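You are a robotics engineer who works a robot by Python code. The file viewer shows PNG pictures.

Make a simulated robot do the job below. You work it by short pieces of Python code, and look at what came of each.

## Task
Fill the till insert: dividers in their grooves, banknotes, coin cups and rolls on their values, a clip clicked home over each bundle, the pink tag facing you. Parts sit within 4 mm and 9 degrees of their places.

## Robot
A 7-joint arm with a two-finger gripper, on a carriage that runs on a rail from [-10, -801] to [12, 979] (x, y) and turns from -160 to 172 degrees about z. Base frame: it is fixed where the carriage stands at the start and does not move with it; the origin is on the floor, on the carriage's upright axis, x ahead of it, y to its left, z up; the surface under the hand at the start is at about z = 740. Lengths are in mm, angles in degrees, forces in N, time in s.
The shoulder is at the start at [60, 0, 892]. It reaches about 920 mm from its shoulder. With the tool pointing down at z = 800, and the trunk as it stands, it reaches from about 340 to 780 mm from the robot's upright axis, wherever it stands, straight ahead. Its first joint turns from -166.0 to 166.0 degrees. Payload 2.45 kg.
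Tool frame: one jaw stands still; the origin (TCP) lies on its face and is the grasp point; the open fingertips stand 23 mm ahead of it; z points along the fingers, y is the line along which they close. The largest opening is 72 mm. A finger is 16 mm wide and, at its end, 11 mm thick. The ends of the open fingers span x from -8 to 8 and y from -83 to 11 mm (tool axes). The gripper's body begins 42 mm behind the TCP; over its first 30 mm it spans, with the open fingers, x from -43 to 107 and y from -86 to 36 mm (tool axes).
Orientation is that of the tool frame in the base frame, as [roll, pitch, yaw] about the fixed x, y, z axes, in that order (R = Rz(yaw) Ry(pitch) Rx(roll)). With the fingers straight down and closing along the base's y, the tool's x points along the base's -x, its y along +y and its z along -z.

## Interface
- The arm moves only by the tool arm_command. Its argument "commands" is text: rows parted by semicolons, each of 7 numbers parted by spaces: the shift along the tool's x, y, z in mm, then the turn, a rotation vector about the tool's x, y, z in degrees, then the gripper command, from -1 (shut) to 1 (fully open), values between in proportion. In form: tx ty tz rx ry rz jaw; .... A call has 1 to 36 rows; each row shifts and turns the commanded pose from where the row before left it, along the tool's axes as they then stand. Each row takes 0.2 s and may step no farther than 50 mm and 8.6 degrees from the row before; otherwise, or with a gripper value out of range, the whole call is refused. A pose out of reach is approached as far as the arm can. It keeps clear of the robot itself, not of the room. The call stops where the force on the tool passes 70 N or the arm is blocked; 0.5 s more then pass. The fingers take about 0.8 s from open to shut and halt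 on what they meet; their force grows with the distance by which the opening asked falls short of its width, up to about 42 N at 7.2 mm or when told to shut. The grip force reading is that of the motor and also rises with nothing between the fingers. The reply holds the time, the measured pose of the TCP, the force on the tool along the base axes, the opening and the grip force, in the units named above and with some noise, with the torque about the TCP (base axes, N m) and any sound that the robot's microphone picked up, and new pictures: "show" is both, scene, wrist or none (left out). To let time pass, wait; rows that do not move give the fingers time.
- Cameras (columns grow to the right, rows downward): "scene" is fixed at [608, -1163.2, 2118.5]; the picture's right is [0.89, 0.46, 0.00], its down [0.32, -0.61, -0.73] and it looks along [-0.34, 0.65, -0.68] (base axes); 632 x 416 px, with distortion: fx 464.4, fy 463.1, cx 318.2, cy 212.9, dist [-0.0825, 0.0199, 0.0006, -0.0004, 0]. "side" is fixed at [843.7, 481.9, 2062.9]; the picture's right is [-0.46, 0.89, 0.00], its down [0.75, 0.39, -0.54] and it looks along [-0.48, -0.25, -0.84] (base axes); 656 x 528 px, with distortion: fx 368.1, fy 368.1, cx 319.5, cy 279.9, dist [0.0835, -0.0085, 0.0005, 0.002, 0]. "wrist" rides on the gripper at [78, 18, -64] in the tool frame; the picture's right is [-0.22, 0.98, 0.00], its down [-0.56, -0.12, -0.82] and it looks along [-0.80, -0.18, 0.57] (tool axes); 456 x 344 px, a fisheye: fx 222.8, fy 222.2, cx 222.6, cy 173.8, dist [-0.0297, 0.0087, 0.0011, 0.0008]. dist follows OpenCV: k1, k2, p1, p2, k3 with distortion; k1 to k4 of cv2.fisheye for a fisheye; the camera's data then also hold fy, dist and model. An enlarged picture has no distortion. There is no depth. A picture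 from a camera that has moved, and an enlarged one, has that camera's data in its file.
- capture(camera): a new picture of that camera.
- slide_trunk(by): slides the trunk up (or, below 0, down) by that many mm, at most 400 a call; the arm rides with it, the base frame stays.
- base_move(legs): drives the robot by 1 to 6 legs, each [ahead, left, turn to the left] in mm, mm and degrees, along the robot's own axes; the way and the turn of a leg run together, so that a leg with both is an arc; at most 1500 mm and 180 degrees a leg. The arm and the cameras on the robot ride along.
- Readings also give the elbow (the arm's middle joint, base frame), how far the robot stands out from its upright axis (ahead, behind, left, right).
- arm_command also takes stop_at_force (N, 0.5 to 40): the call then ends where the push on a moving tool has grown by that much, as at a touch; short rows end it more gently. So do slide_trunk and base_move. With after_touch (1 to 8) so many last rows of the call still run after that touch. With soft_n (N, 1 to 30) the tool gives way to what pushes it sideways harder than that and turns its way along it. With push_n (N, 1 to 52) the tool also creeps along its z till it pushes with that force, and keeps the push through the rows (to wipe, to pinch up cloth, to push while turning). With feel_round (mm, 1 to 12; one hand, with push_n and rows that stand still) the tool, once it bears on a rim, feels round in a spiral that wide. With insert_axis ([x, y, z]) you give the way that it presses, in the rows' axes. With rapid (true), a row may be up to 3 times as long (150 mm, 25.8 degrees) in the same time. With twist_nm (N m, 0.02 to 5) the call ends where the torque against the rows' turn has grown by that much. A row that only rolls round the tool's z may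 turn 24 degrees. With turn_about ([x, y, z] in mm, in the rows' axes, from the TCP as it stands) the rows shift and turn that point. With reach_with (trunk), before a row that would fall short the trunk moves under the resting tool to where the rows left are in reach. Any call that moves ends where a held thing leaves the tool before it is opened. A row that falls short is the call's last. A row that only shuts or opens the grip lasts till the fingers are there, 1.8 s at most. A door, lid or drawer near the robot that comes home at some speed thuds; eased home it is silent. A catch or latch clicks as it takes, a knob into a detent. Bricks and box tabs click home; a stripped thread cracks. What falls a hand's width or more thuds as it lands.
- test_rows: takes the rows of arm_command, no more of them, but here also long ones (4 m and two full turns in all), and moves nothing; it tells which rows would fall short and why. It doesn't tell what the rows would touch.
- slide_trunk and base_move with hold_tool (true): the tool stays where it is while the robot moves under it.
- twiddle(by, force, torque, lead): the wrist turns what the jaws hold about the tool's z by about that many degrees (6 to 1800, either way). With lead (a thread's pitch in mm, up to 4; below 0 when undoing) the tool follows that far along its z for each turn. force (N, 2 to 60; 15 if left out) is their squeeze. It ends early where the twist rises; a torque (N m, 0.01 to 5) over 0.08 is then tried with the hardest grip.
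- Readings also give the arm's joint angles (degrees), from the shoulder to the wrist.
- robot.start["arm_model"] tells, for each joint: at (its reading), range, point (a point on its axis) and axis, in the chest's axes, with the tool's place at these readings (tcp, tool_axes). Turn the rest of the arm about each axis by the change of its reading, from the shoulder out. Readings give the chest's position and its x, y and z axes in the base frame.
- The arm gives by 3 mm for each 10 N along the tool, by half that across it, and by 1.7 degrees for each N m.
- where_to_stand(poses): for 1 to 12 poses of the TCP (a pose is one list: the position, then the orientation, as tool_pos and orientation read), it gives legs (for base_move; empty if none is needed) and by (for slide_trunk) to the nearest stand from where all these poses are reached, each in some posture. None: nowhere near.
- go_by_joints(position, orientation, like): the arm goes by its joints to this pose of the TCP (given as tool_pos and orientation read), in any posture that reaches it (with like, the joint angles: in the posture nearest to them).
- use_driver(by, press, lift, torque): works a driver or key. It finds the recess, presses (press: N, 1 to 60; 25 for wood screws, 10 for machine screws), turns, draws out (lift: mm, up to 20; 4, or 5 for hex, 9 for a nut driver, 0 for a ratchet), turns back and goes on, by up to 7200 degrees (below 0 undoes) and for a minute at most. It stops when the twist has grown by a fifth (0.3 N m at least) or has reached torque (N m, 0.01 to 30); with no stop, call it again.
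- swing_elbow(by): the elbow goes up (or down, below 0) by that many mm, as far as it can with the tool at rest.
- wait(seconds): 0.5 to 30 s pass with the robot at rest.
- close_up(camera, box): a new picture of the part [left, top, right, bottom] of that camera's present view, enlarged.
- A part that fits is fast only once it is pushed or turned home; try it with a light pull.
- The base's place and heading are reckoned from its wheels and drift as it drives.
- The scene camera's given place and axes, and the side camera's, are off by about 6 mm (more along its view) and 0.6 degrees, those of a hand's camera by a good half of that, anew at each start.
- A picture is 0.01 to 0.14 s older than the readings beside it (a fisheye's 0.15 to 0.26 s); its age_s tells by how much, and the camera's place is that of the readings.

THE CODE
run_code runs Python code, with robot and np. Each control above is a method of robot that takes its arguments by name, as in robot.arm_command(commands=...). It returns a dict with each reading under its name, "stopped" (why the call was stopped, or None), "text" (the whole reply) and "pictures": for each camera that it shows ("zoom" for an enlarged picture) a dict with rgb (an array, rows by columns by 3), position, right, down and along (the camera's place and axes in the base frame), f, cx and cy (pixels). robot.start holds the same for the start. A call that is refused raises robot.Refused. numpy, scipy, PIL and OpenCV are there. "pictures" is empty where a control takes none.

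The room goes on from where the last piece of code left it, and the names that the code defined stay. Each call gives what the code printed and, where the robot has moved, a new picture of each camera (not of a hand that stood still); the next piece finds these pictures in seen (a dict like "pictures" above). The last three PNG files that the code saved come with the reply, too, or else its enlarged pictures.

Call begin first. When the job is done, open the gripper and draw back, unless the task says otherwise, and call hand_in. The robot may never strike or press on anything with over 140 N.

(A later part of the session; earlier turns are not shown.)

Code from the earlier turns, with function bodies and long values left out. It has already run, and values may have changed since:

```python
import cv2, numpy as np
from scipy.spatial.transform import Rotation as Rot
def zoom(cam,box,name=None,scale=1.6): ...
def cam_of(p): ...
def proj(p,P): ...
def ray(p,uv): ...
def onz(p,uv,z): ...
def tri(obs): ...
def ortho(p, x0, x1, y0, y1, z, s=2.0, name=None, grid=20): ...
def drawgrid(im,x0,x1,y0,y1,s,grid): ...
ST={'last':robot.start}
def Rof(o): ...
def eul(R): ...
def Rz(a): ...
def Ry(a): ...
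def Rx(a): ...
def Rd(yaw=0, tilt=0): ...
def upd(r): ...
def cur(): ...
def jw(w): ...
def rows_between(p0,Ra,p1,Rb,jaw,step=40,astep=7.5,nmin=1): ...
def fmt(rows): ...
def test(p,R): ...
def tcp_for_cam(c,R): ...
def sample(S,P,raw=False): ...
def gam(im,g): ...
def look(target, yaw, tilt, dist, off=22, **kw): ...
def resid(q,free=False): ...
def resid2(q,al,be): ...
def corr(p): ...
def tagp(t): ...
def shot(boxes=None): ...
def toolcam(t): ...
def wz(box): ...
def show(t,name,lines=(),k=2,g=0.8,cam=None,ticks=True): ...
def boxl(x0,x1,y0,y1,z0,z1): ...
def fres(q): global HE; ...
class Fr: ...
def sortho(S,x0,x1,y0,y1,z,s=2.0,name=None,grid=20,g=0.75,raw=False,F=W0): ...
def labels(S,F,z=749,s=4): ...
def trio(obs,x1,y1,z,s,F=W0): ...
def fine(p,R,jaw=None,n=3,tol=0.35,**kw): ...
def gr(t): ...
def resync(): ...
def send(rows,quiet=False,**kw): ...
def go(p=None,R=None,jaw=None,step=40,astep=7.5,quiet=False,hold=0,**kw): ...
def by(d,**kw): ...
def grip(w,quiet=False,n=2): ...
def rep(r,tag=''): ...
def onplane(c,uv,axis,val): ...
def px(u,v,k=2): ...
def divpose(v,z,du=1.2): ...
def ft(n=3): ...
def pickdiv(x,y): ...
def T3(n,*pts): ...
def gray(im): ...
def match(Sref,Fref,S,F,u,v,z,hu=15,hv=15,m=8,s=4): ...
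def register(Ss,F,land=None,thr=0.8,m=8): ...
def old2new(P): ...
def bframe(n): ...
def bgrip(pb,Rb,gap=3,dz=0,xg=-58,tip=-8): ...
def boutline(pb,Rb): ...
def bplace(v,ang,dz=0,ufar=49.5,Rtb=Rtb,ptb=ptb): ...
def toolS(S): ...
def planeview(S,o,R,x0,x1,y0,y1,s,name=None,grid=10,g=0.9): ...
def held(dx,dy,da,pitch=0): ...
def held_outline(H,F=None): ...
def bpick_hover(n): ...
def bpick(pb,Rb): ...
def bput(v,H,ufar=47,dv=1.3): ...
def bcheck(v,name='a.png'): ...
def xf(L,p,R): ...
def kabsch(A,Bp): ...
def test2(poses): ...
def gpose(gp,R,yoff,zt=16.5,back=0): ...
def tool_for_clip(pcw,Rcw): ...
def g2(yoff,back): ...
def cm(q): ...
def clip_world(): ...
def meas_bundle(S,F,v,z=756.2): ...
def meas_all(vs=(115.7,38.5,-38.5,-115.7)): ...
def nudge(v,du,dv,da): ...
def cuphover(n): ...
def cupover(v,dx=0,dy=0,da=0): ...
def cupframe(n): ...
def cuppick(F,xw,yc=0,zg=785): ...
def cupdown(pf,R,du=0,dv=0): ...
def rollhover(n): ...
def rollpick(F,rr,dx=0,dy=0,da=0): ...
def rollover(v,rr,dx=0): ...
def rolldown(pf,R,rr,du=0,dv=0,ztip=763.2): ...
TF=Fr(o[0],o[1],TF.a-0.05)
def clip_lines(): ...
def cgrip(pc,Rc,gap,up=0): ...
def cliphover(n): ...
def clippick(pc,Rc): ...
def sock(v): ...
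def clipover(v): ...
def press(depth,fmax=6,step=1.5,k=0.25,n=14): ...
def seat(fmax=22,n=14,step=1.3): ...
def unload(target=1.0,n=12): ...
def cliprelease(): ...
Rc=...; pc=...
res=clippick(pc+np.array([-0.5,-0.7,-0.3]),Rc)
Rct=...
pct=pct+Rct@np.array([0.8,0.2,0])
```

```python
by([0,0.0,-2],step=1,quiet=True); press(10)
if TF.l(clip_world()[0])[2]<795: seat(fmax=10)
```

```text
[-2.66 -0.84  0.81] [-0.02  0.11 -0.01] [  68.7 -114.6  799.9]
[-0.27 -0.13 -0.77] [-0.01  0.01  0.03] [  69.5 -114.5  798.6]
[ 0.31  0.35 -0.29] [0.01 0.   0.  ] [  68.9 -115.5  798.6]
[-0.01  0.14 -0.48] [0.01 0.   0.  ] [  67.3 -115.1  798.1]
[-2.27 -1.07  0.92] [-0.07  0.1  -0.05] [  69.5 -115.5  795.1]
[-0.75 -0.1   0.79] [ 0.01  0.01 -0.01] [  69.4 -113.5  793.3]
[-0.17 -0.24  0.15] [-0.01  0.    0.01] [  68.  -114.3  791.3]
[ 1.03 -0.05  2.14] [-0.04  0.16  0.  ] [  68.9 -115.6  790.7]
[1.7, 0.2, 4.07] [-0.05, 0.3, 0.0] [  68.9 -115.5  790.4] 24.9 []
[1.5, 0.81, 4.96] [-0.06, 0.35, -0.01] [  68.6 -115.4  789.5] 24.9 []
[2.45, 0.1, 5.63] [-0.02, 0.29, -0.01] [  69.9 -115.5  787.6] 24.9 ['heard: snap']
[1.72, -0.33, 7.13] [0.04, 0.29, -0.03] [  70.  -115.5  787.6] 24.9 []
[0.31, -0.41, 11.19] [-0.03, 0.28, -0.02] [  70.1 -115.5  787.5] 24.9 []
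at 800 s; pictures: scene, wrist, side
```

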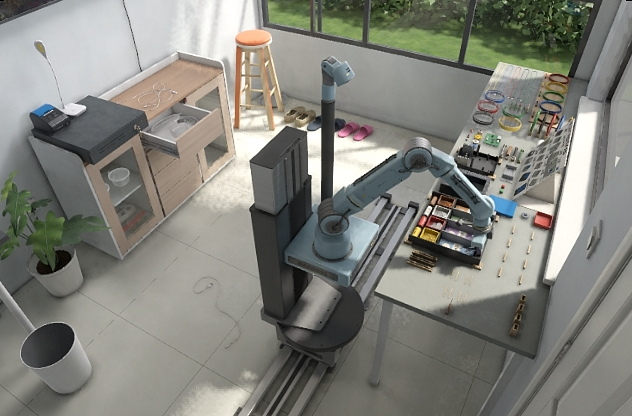

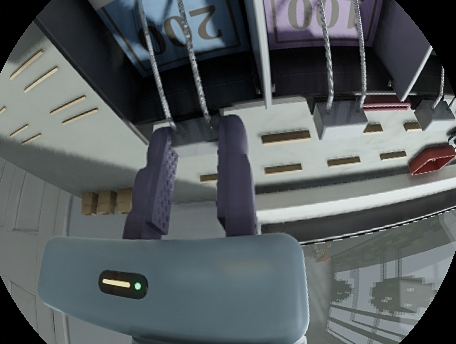

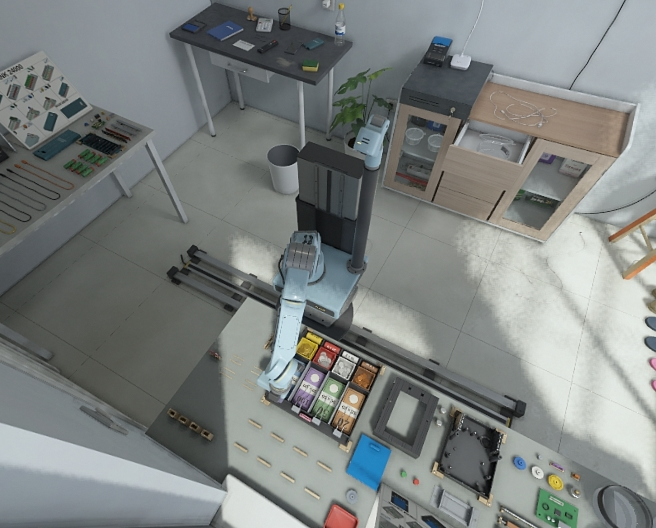

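```python
if cliprelease():
    by([0,0,40],quiet=True)
```

```text
[3.83, 1.14, 2.85] [0.01, 0.2, -0.02] [  70.1 -115.5  787.5] 24.9 [-0.2  0.1 -0.3]
[1.12, -0.16, 2.74] [0.08, 0.3, 0.02] [  70.  -115.5  787.5] 24.9 [0.5 0.1 0.5]
[1.0, -0.41, 1.19] [0.04, 0.06, -0.04] [  70.1 -115.5  787.5] 24.9 [0.6 0.1 1.2]
pull [0.84, -0.25, -2.3] [  70.2 -115.4  787.5]
[-3.79, -0.17, -0.13] [  70.2 -115.5  787.5]
 pos [605.1, 208.3, 814.4] ori [179.9, 11.9, 179.5] F [-1.89, 1.83, 0.02] T [0.02, 0.04, 0.0] w 31.5 gf 0.0 stop None
 pos [604.4, 211.0, 838.7] ori [-180.0, 12.0, 179.4] F [-0.7, 0.4, -0.4] T [0.01, 0.04, 0.0] w 31.5 gf 0.0 stop None
 pos [594.2, 212.3, 880.2] ori [179.9, 12.0, 179.4] F [0.01, 0.41, 0.02] T [0.03, 0.01, 0.01] w 31.5 gf 0.1 stop None
at 809 s; pictures: scene, wrist, side, c.png
```

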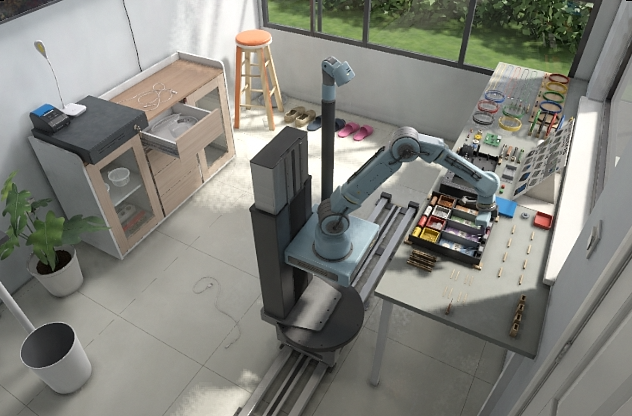

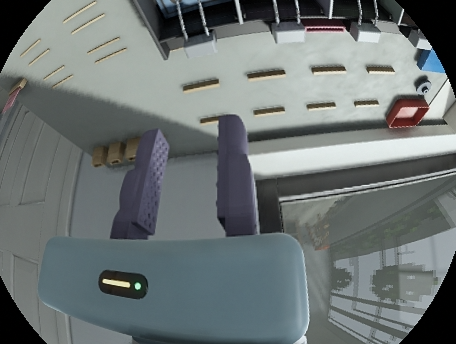

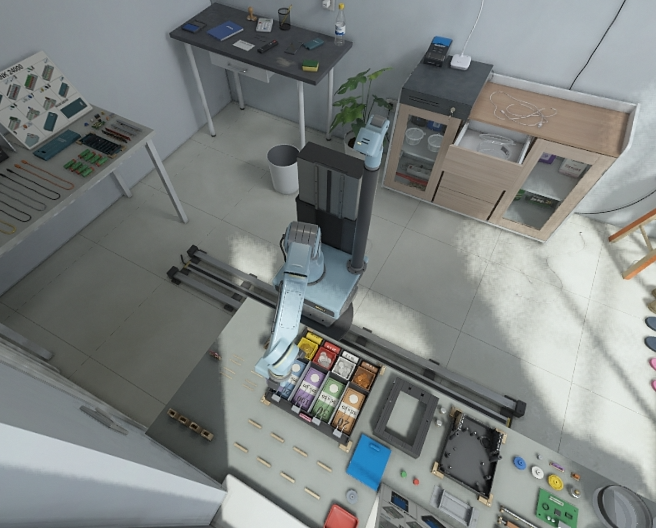

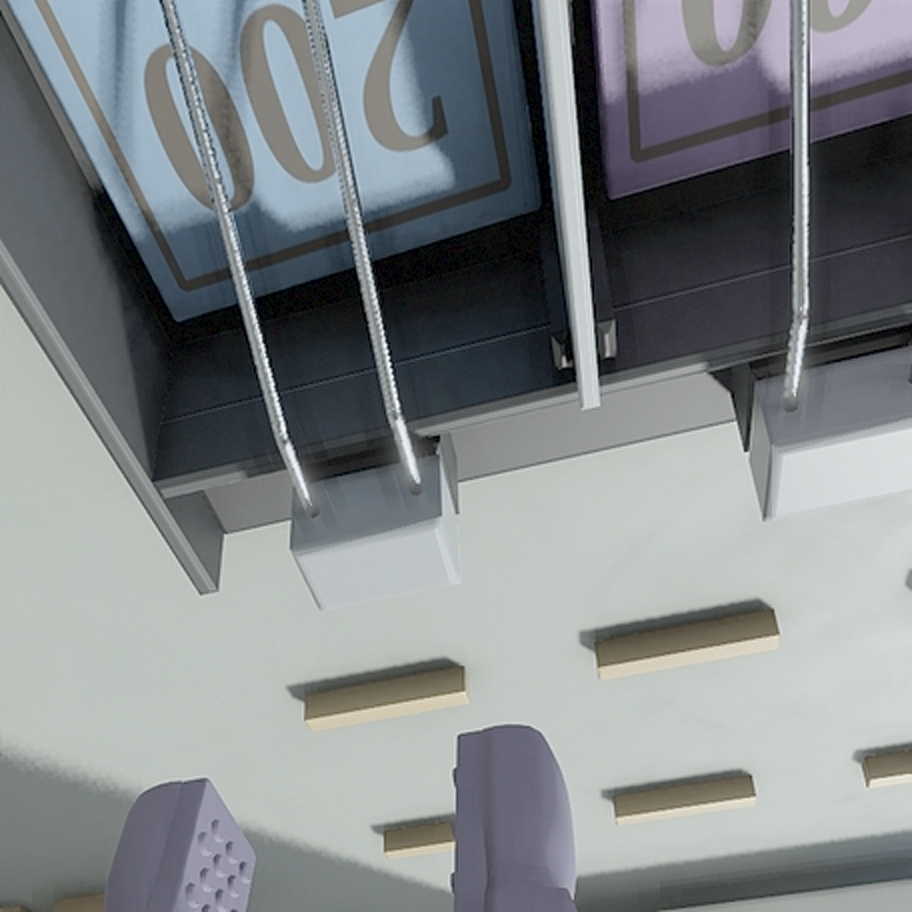

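```python
p,R=look([575,-96,768],0,0,150,off=15); print(p)
go([600,60,930],Rd(0,0),quiet=True)
go(p,R,step=25,hold=2)
uv=proj(corr(tagp(robot.capture(camera='wrist')['pictures']['wrist'])),[575,-96,768]); print(uv)
box=[uv[0]-45,uv[1]-45,uv[0]+45,uv[1]+45]
S1=shot([[int(b) for b in box]])
show(S1['tiles'][0],'a.png',g=0.7)
planeview(S1,np.array([574,-96,741]),np.array([[0,0,1],[0,1,0],[-1,0,0]]).T,-5,55,-30,30,14,'b.png',grid=5,g=0.7);
```

```text
[558.66009771 -92.54016532 818.62747633]
 pos [558.0, -92.2, 818.5] ori [-179.9, 0.2, 179.6] F [0.22, -0.58, -0.83] T [-0.01, -0.06, 0.02] w 31.5 gf 0.0 stop None
[222.21668483 118.68834633]
at 813 s; pictures: scene, wrist, side, a.png, b.png
```

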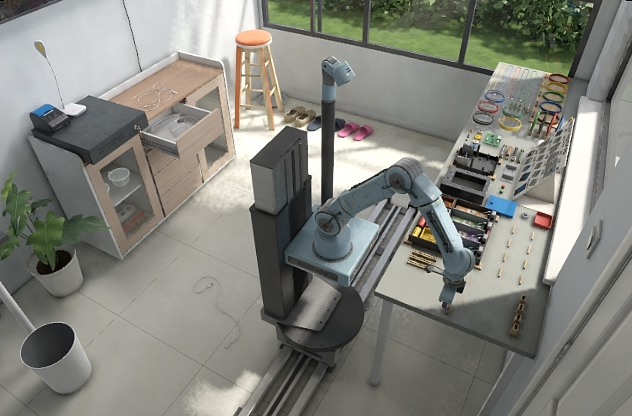

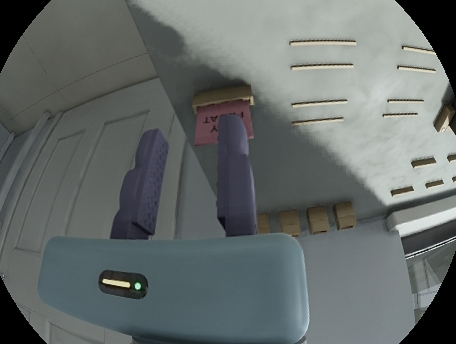

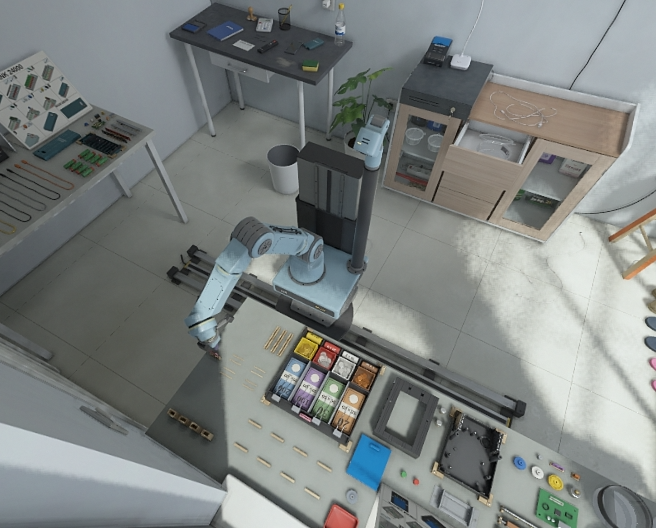

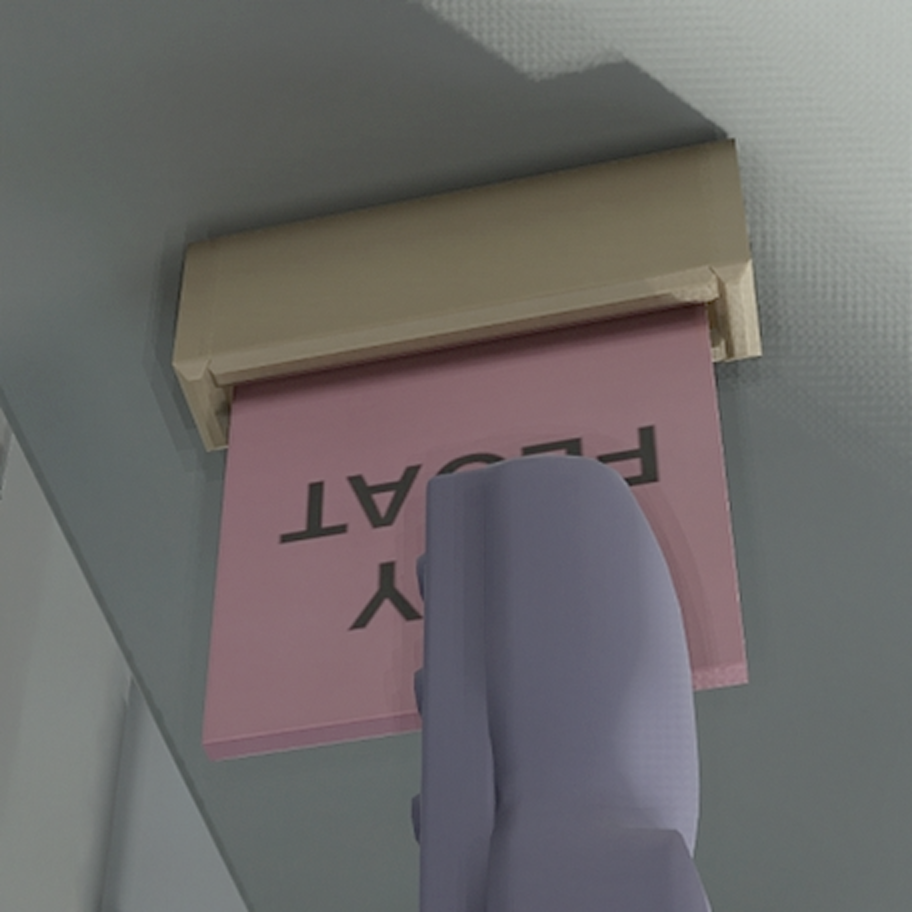

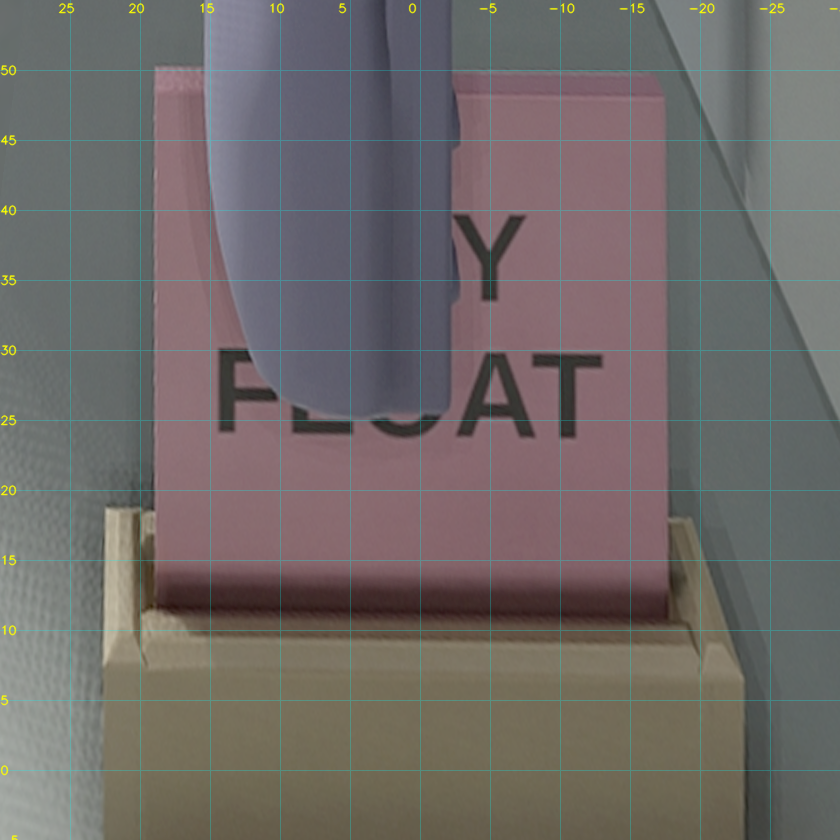

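```python
by([0,0,50],step=15,quiet=True)
sl=TF.w([74.5,0,830]); print(sl)
for yaw in (90,-90):
    test2([([575,-96,870],Rd(yaw,0)),([575,-96,795],Rd(yaw,0)),([575,-96,880],Rd(yaw,0)),(sl+[0,0,50],Rd(yaw,0)),(sl-[0,0,20],Rd(yaw,0))])
print(ST['last']['joint angles'])
print([ (j['range']) for j in robot.start['arm_model']['joints']] if 'joints' in robot.start['arm_model'] else robot.start['arm_model'])
```

```text
[616.08319136 311.27368842 830.        ]
10 every row is in reach
10 every row is in reach
[3.5, 30.0, -11.4, 100.3, -8.4, 58.7, -33.6]
{'at': [-7.68, -2.16, 2.59, 105.06, -27.31, 92.06, -17.16], 'range': [[-164.0, 164.0], [-84.0, 118.0], [-147.0, 147.0], [2.0, 147.0], [-164.0, 164.0], [-164.0, 164.0], [-172.0, 172.0]], 'point': [[60.0, 0.0, -168.4], [60.0, 0.0, 0.0], [55.4, -0.6, 121.7], [82.4, 4.8, 407.0], [190.3, 24.3, 421.2], [401.8, 62.5, 372.0], [401.8, 62.5, 302.0]], 'axis': [[0.0, 0.0, -1.0], [-0.1336, 0.991, 0.0], [-0.0374, -0.005, 0.9993], [-0.1781, 0.984, -0.0017], [0.9592, 0.1733, -0.2232], [0.2556, 0.8273, -0.5002], [0.0, 0.0, -1.0]], 'slides': [False, False, False, False, False, False, False], 'tcp': [401.8, 62.5, 190.4], 'tool_axes': [[-1.0, 0.0001, 0.0], [0.0001, 1.0, 0.0], [0.0, 0.0, -1.0]]}
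at 814 s; pictures: scene, wrist, side
```

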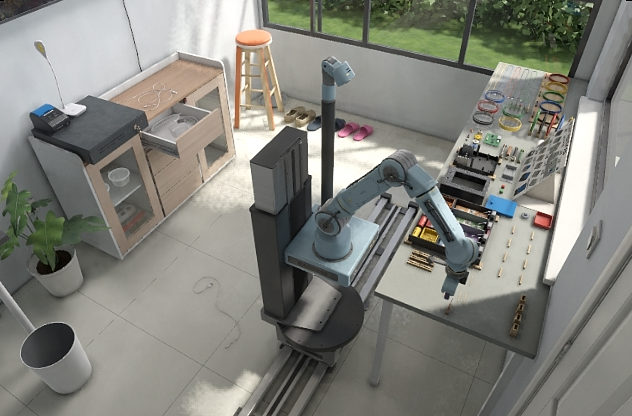

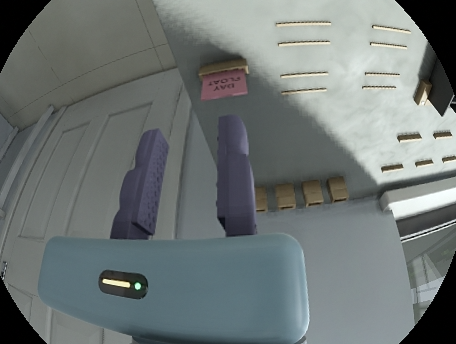

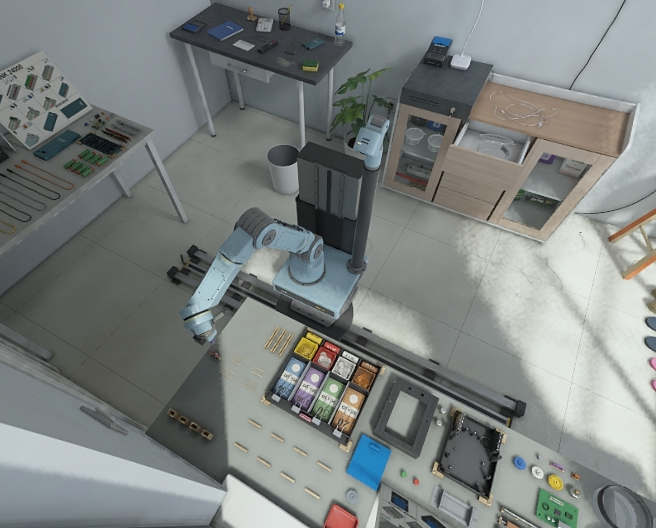

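```python
Rt=Rd(-90.8,0)
go([579,-95.5,865],Rt,jaw=jw(14),quiet=True)
go([579,-95.5,830],Rt,step=10,hold=2)
uv=proj(corr(tagp(robot.capture(camera='wrist')['pictures']['wrist'])),[575,-96,770]); print(uv)
box=[uv[0]-45,uv[1]-45,uv[0]+45,uv[1]+45]
S2=shot([[int(b) for b in box]])
TG=boxl(-1.1,1.1,-18,18,0,45)
pg=np.array([575.1,-95.4,744.2]); Rg=Rz(-0.8)
show(S2['tiles'][0],'a.png',xf(TG,pg,Rg),g=0.7)
show(S1['tiles'][0],'b.png',xf(TG,pg,Rg),g=0.7);
```

```text
pos [578.2, -96.0, 830.7] ori [179.9, 0.0, 89.1] F [0.28, -0.45, -0.16] T [0.0, 0.0, -0.03] w 13.4 gf 0.0 stop None
[216.16695939  90.82062038]
at 818 s; pictures: scene, wrist, side, a.png, b.png
```

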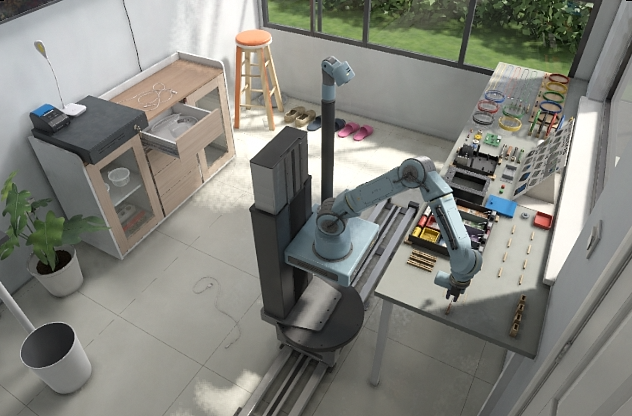

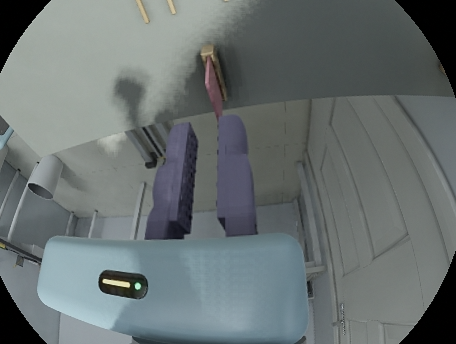

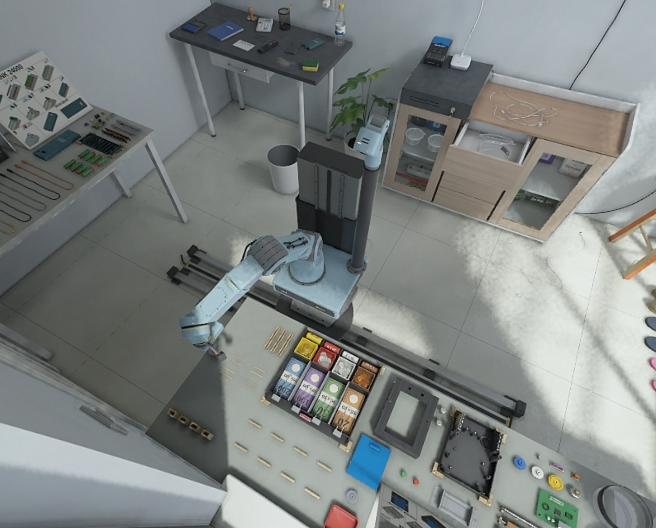

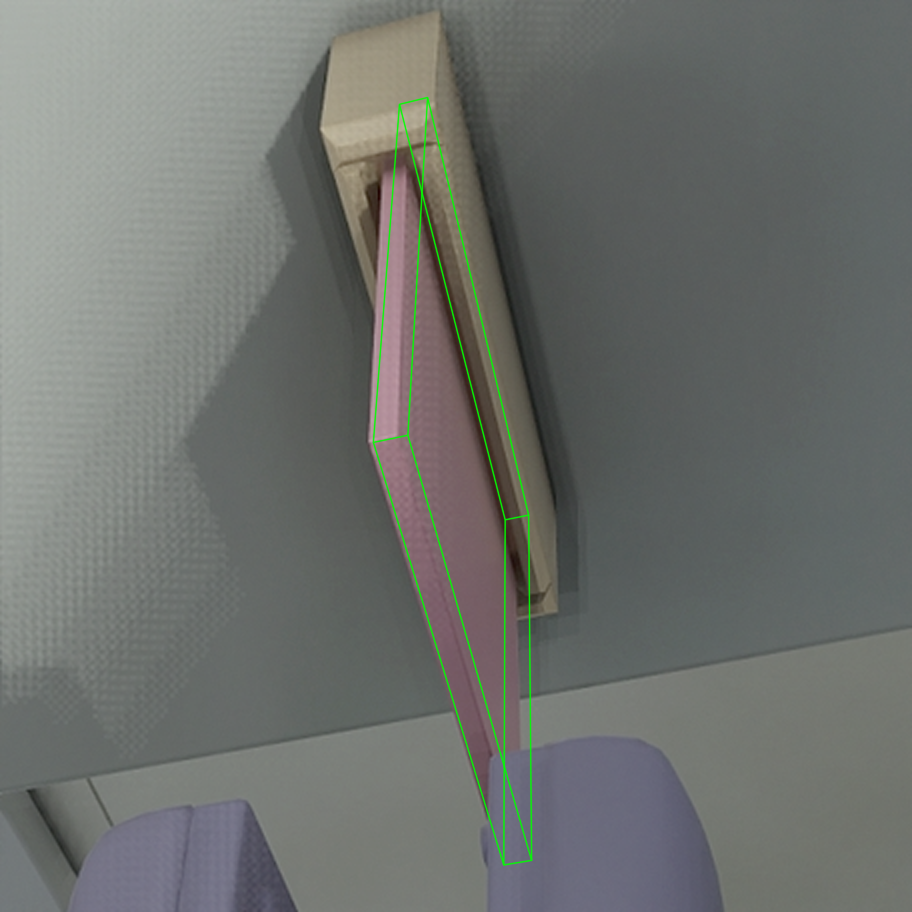

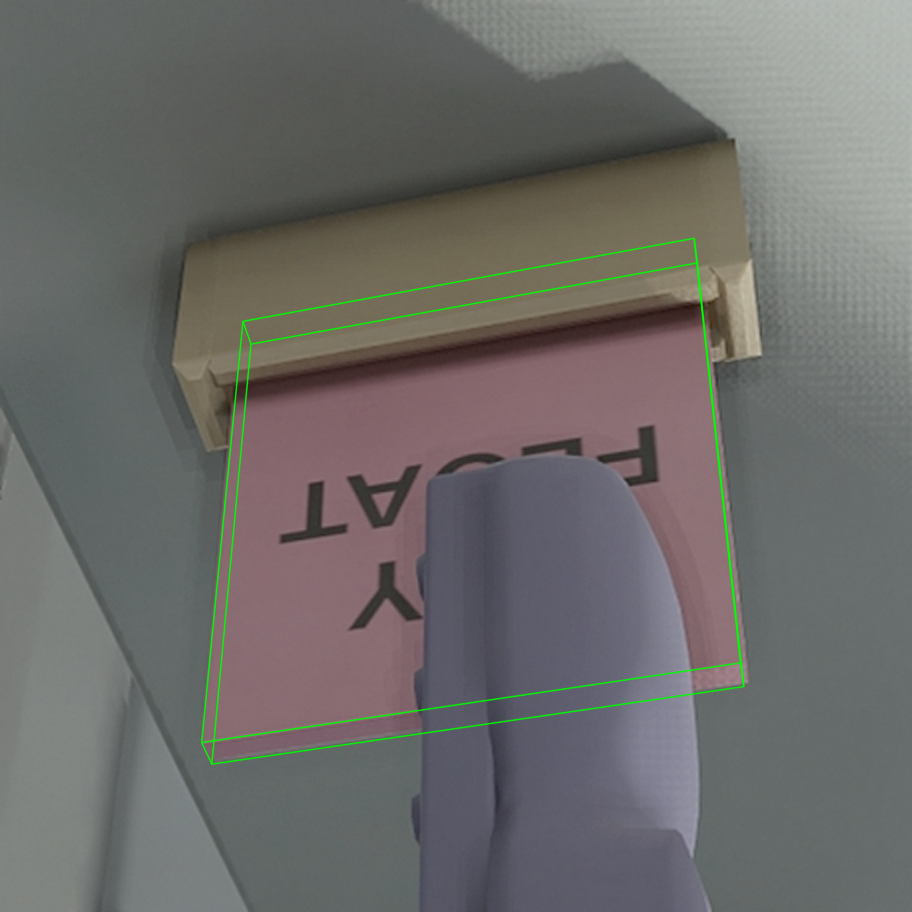

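```python
r=go([579,-95.3,799],Rt,step=4,hold=1,stop_at_force=3)
if not r['stopped']:
    r=go([576.3,-95.3,799],Rt,step=1.5,hold=2)
t=wz([170,65,260,155]); show(t,'a.png',xf(TG,pg-[1,0,0],Rg),g=0.7);
```

```text
pos [579.1, -95.7, 799.3] ori [179.9, 0.0, 89.1] F [0.1, -0.2, -0.7] T [-0.01, 0.0, 0.02] w 13.4 gf 0.0 stop None
 pos [576.1, -95.7, 798.1] ori [179.9, 0.0, 89.1] F [-0.07, -0.06, -0.16] T [0.0, -0.02, 0.02] w 13.4 gf 0.1 stop None
at 821 s; pictures: scene, wrist, side, a.png
```

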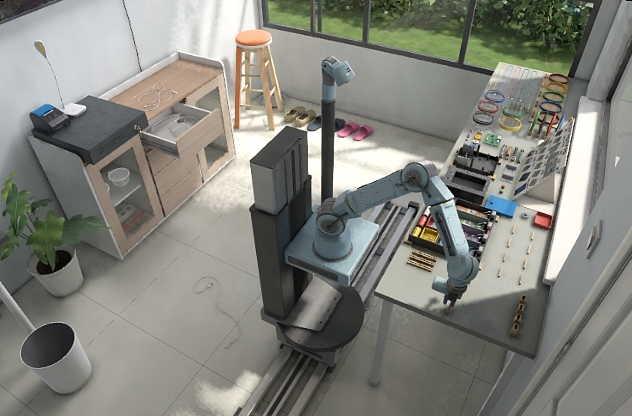

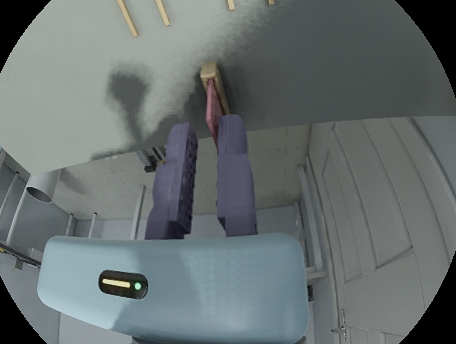

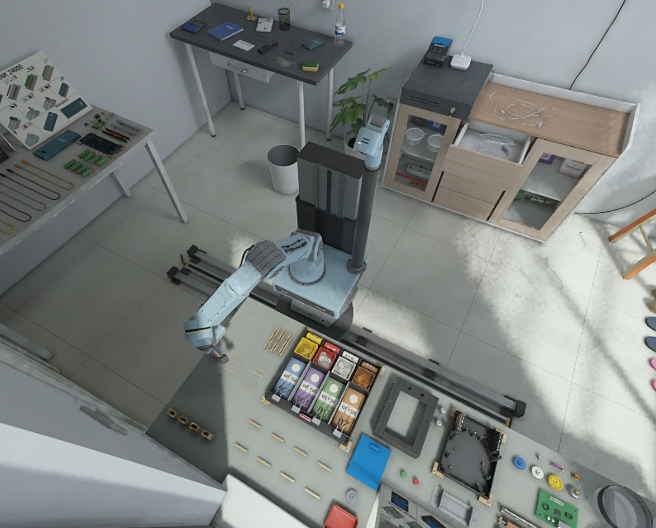

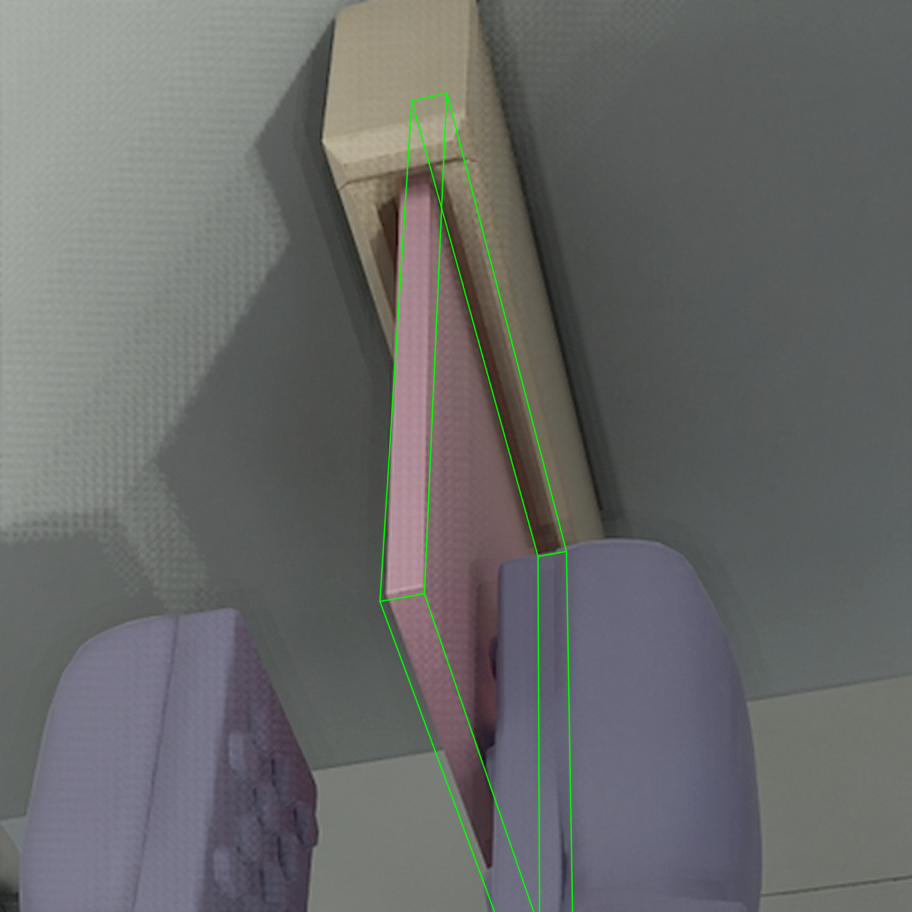

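```python
r=by([-0.4,0,0],hold=1,quiet=True)
r=grip(6,n=1,quiet=True)
r=send([[0]*6+[-1]]*3)
pgrip=cur()
r=by([0,0,20],step=2.5,stop_at_force=6,hold=1)
if not r['stopped']:
    r=by([0,0,45],step=12,hold=2)
t=wz([175,55,255,135]); 
p0,R0_=pgrip
ptt=np.array([0,-1.0,0]); 
ptt=R0_.T@(np.array([574.0,-95.4,744.0])-p0); Rtt=R0_.T@Rg; print(ptt)
show(t,'a.png',xf(boxl(-1,1,-18,18,0,45),ptt,Rtt),g=0.7,cam=toolcam(t));
```

```text
pos [575.8, -95.7, 798.3] ori [-179.7, 0.0, 89.2] F [-1.55, -0.61, 0.23] T [-0.02, 0.14, -0.01] w 1.6 gf 37.2 stop None
 pos [574.7, -95.9, 820.7] ori [-179.9, 0.0, 89.1] F [0.4, 0.4, 0.7] T [-0.01, 0.03, 0.0] w 1.6 gf 38.2 stop None
 pos [576.0, -95.8, 865.2] ori [-179.9, 0.0, 89.1] F [-0.14, -0.16, 0.6] T [0.02, 0.02, 0.01] w 1.6 gf 37.5 stop None
[ 0.27483883 -1.51967563 54.30870142]
at 827 s; pictures: scene, wrist, side, a.png
```

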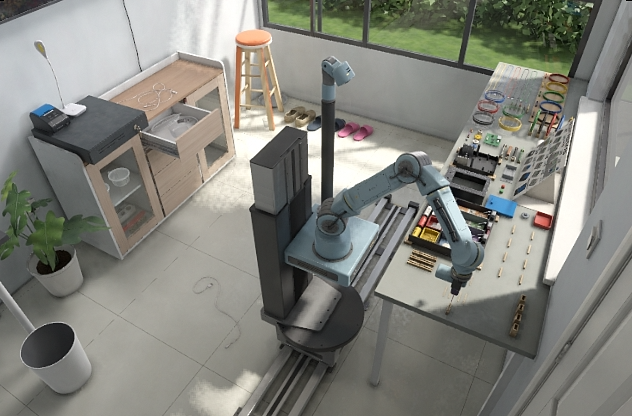

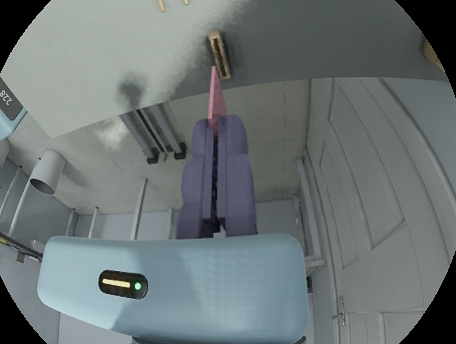

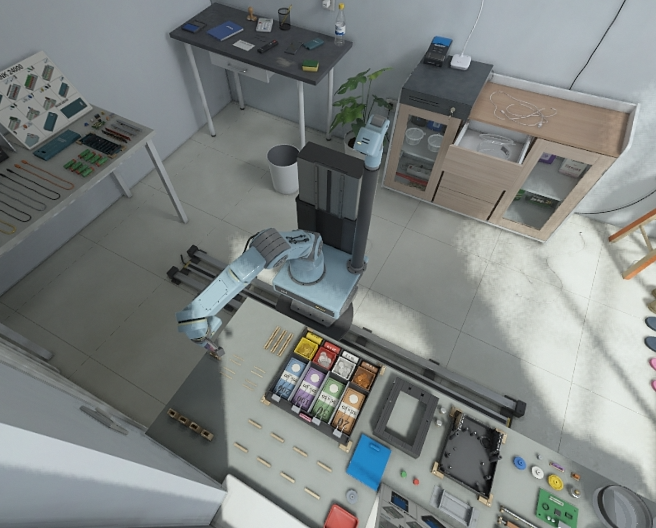

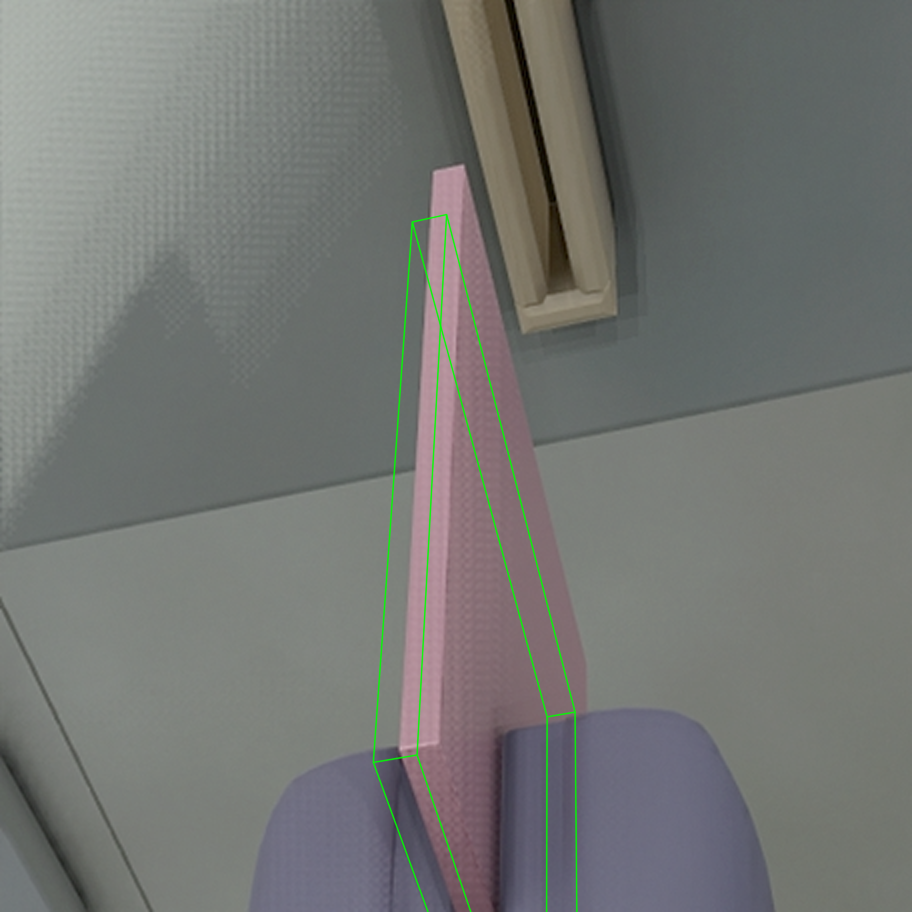

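```python
from scipy.optimize import least_squares
cam=toolcam(t)
obs=np.array([(434,171),(464,165),(400,750),(439,744),(586,663)],float)
R00=np.array([[0,1,0],[1,0,0],[0,0,-1.]])
print(Rtt.round(3))
def model(q):
    R=R00@Rot.from_rotvec(q[3:6],degrees=True).as_matrix(); H=q[6]
    P=np.array([(-1,18,0),(1,18,0),(-1,18,H),(1,18,H),(1,-18,0)])
    return P@R.T+q[:3],R
def resid(q):
    P,R=model(q); uv=(proj(cam,P)+0.5)*2-0.5
    return np.r_[(uv-obs).ravel()/1.5,q[3:6]/np.array([0.5,1.0,0.7]),(q[0]-0.3)/0.6,(q[2]-q[6]-9.3)/1.0]
s=least_squares(resid,[0.3,-0.5,57,0,0,0,48]); print(s.x.round(2),s.fun.round(1))
ptt=s.x[:3]; Rtt=model(s.x)[1]; Ht=s.x[6]
TG=boxl(-1,1,-18,18,0,Ht)
show(t,'a.png',xf(TG,ptt,Rtt),g=0.7,cam=cam)
def tag_world():
    p,R=cur(); return p+R@ptt,R@Rtt
def tool_for_tag(pw,Rw):
    R=Rw@Rtt.T; return pw-R@ptt,R
pslot=TF.w([74.5,0,784]); Rslot=Rz(TF.a)
p,R=tool_for_tag(pslot,Rslot); print(p)
go([575,-95,900],R,quiet=True)
go(p+[0,0,60],R,step=30,quiet=True)
go(p+[0,0,30],R,step=8,hold=2)
SL=[[(a,b,0) for a,b in [(-1.6,-18.75),(1.6,-18.75),(1.6,18.75),(-1.6,18.75),(-1.6,-18.75)]]]
t3=wz([175,30,255,110]); show(t3,'b.png',xf(SL,pslot,Rslot),g=0.6); print(TF.l(tag_world()[0]))
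```

```text
[[ 0.     1.    -0.   ]
 [ 1.    -0.    -0.005]
 [-0.005  0.    -1.   ]]
[ 0.2  -0.57 59.44 -0.08 -0.16 -0.22 49.69] [-1.2  0.5  1.2 -0.4 -1.6  0.5  1.6 -0.5  0.1 -0.1 -0.2 -0.2 -0.3 -0.2  0.4]
[616.81996939 310.98619639 843.43553411]
 pos [614.0, 311.3, 872.7] ori [-179.6, -0.4, 89.5] F [0.18, -0.18, -0.05] T [-0.03, 0.0, 0.05] w 1.6 gf 37.7 stop None
[ 71.43005038   0.60776092 813.27050925]
at 832 s; pictures: scene, wrist, side, a.png, b.png
```

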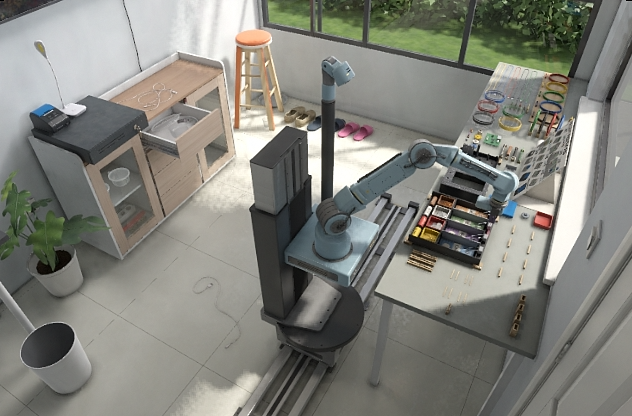

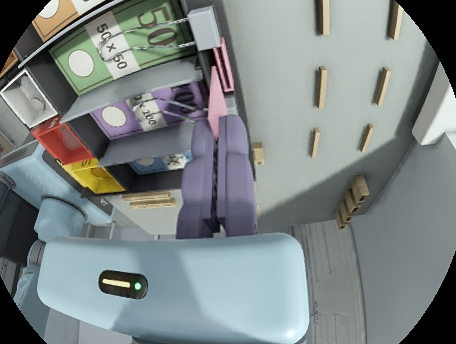

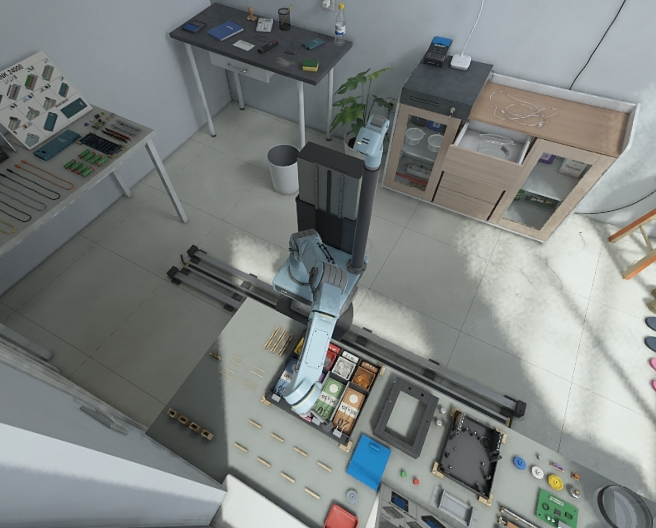

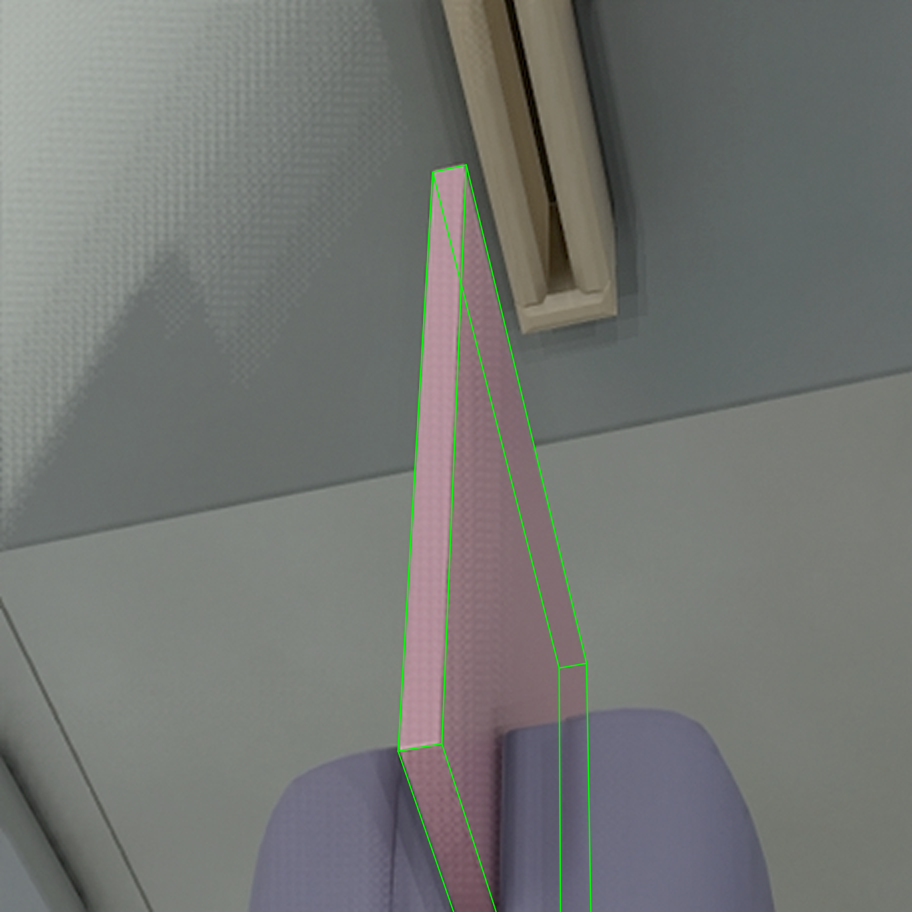

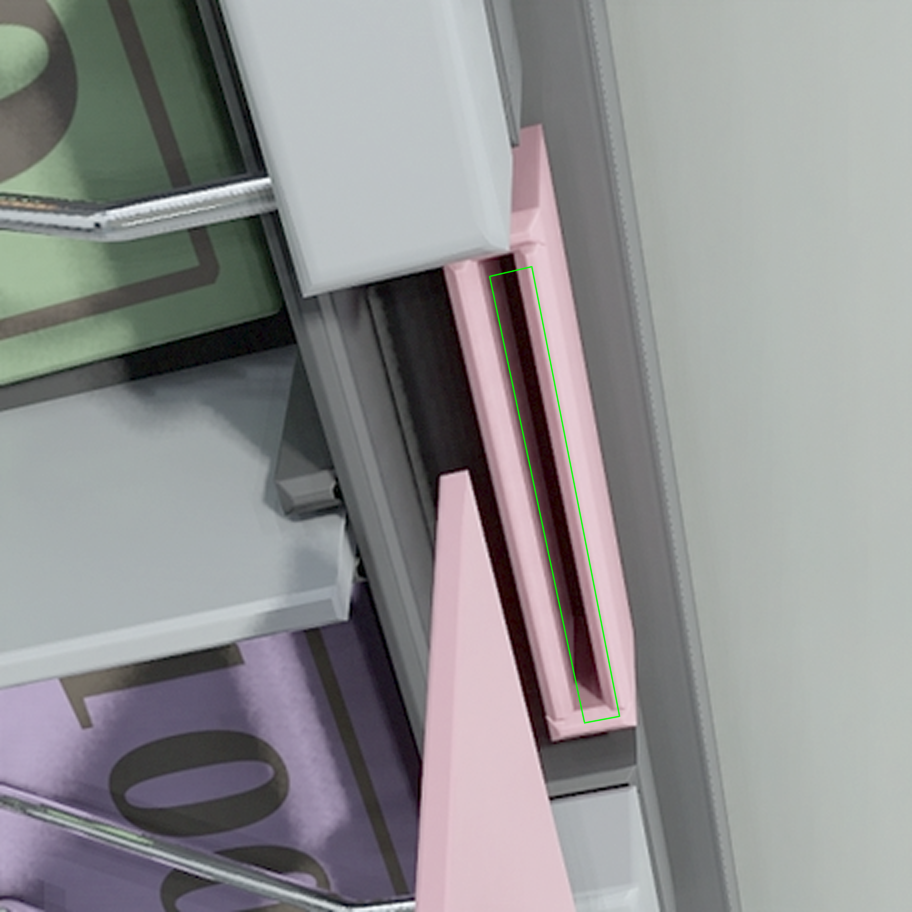

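```python
pslot=TF.w([73.9,0,784]); p,R=tool_for_tag(pslot,Rslot)
go(p+[0,0,15],R,step=5,quiet=True,hold=1)
r=go(p+[0,0,5],R,step=2.5,hold=2,stop_at_force=3)
t3=wz([180,45,260,125]); pw,Rw=tag_world()
def tagshadow(t3,z=784):
    # the tag's foot pushed down to the slot's mouth, in tool axes
    pw,Rw=tag_world(); d=pw[2]-z
    return xf([[(a,b,-d) for a,b in [(-1,-18),(1,-18),(1,18),(-1,18),(-1,-18)]]],ptt,Rtt)
show(t3,'a.png',tagshadow(t3,783),g=0.8,cam=toolcam(t3)); show(t3,'b.png',xf(SL,pslot,Rslot),g=0.8); print(TF.l(pw))
uv=proj(robot.start['pictures']['side'],pslot); z=zoom('side',[int(uv[0])-14,int(uv[1])-12,int(uv[0])+14,int(uv[1])+12]); show(z,'c.png',g=0.75,k=1.2);
```

```text
pos [615.3, 312.1, 850.7] ori [-180.0, 0.1, 89.7] F [0.29, -0.13, 0.04] T [0.01, 0.0, 0.01] w 1.6 gf 37.9 stop None
[ 73.13635359   0.90584558 791.26200248]
at 835 s; pictures: scene, wrist, side, a.png, b.png, c.png
```

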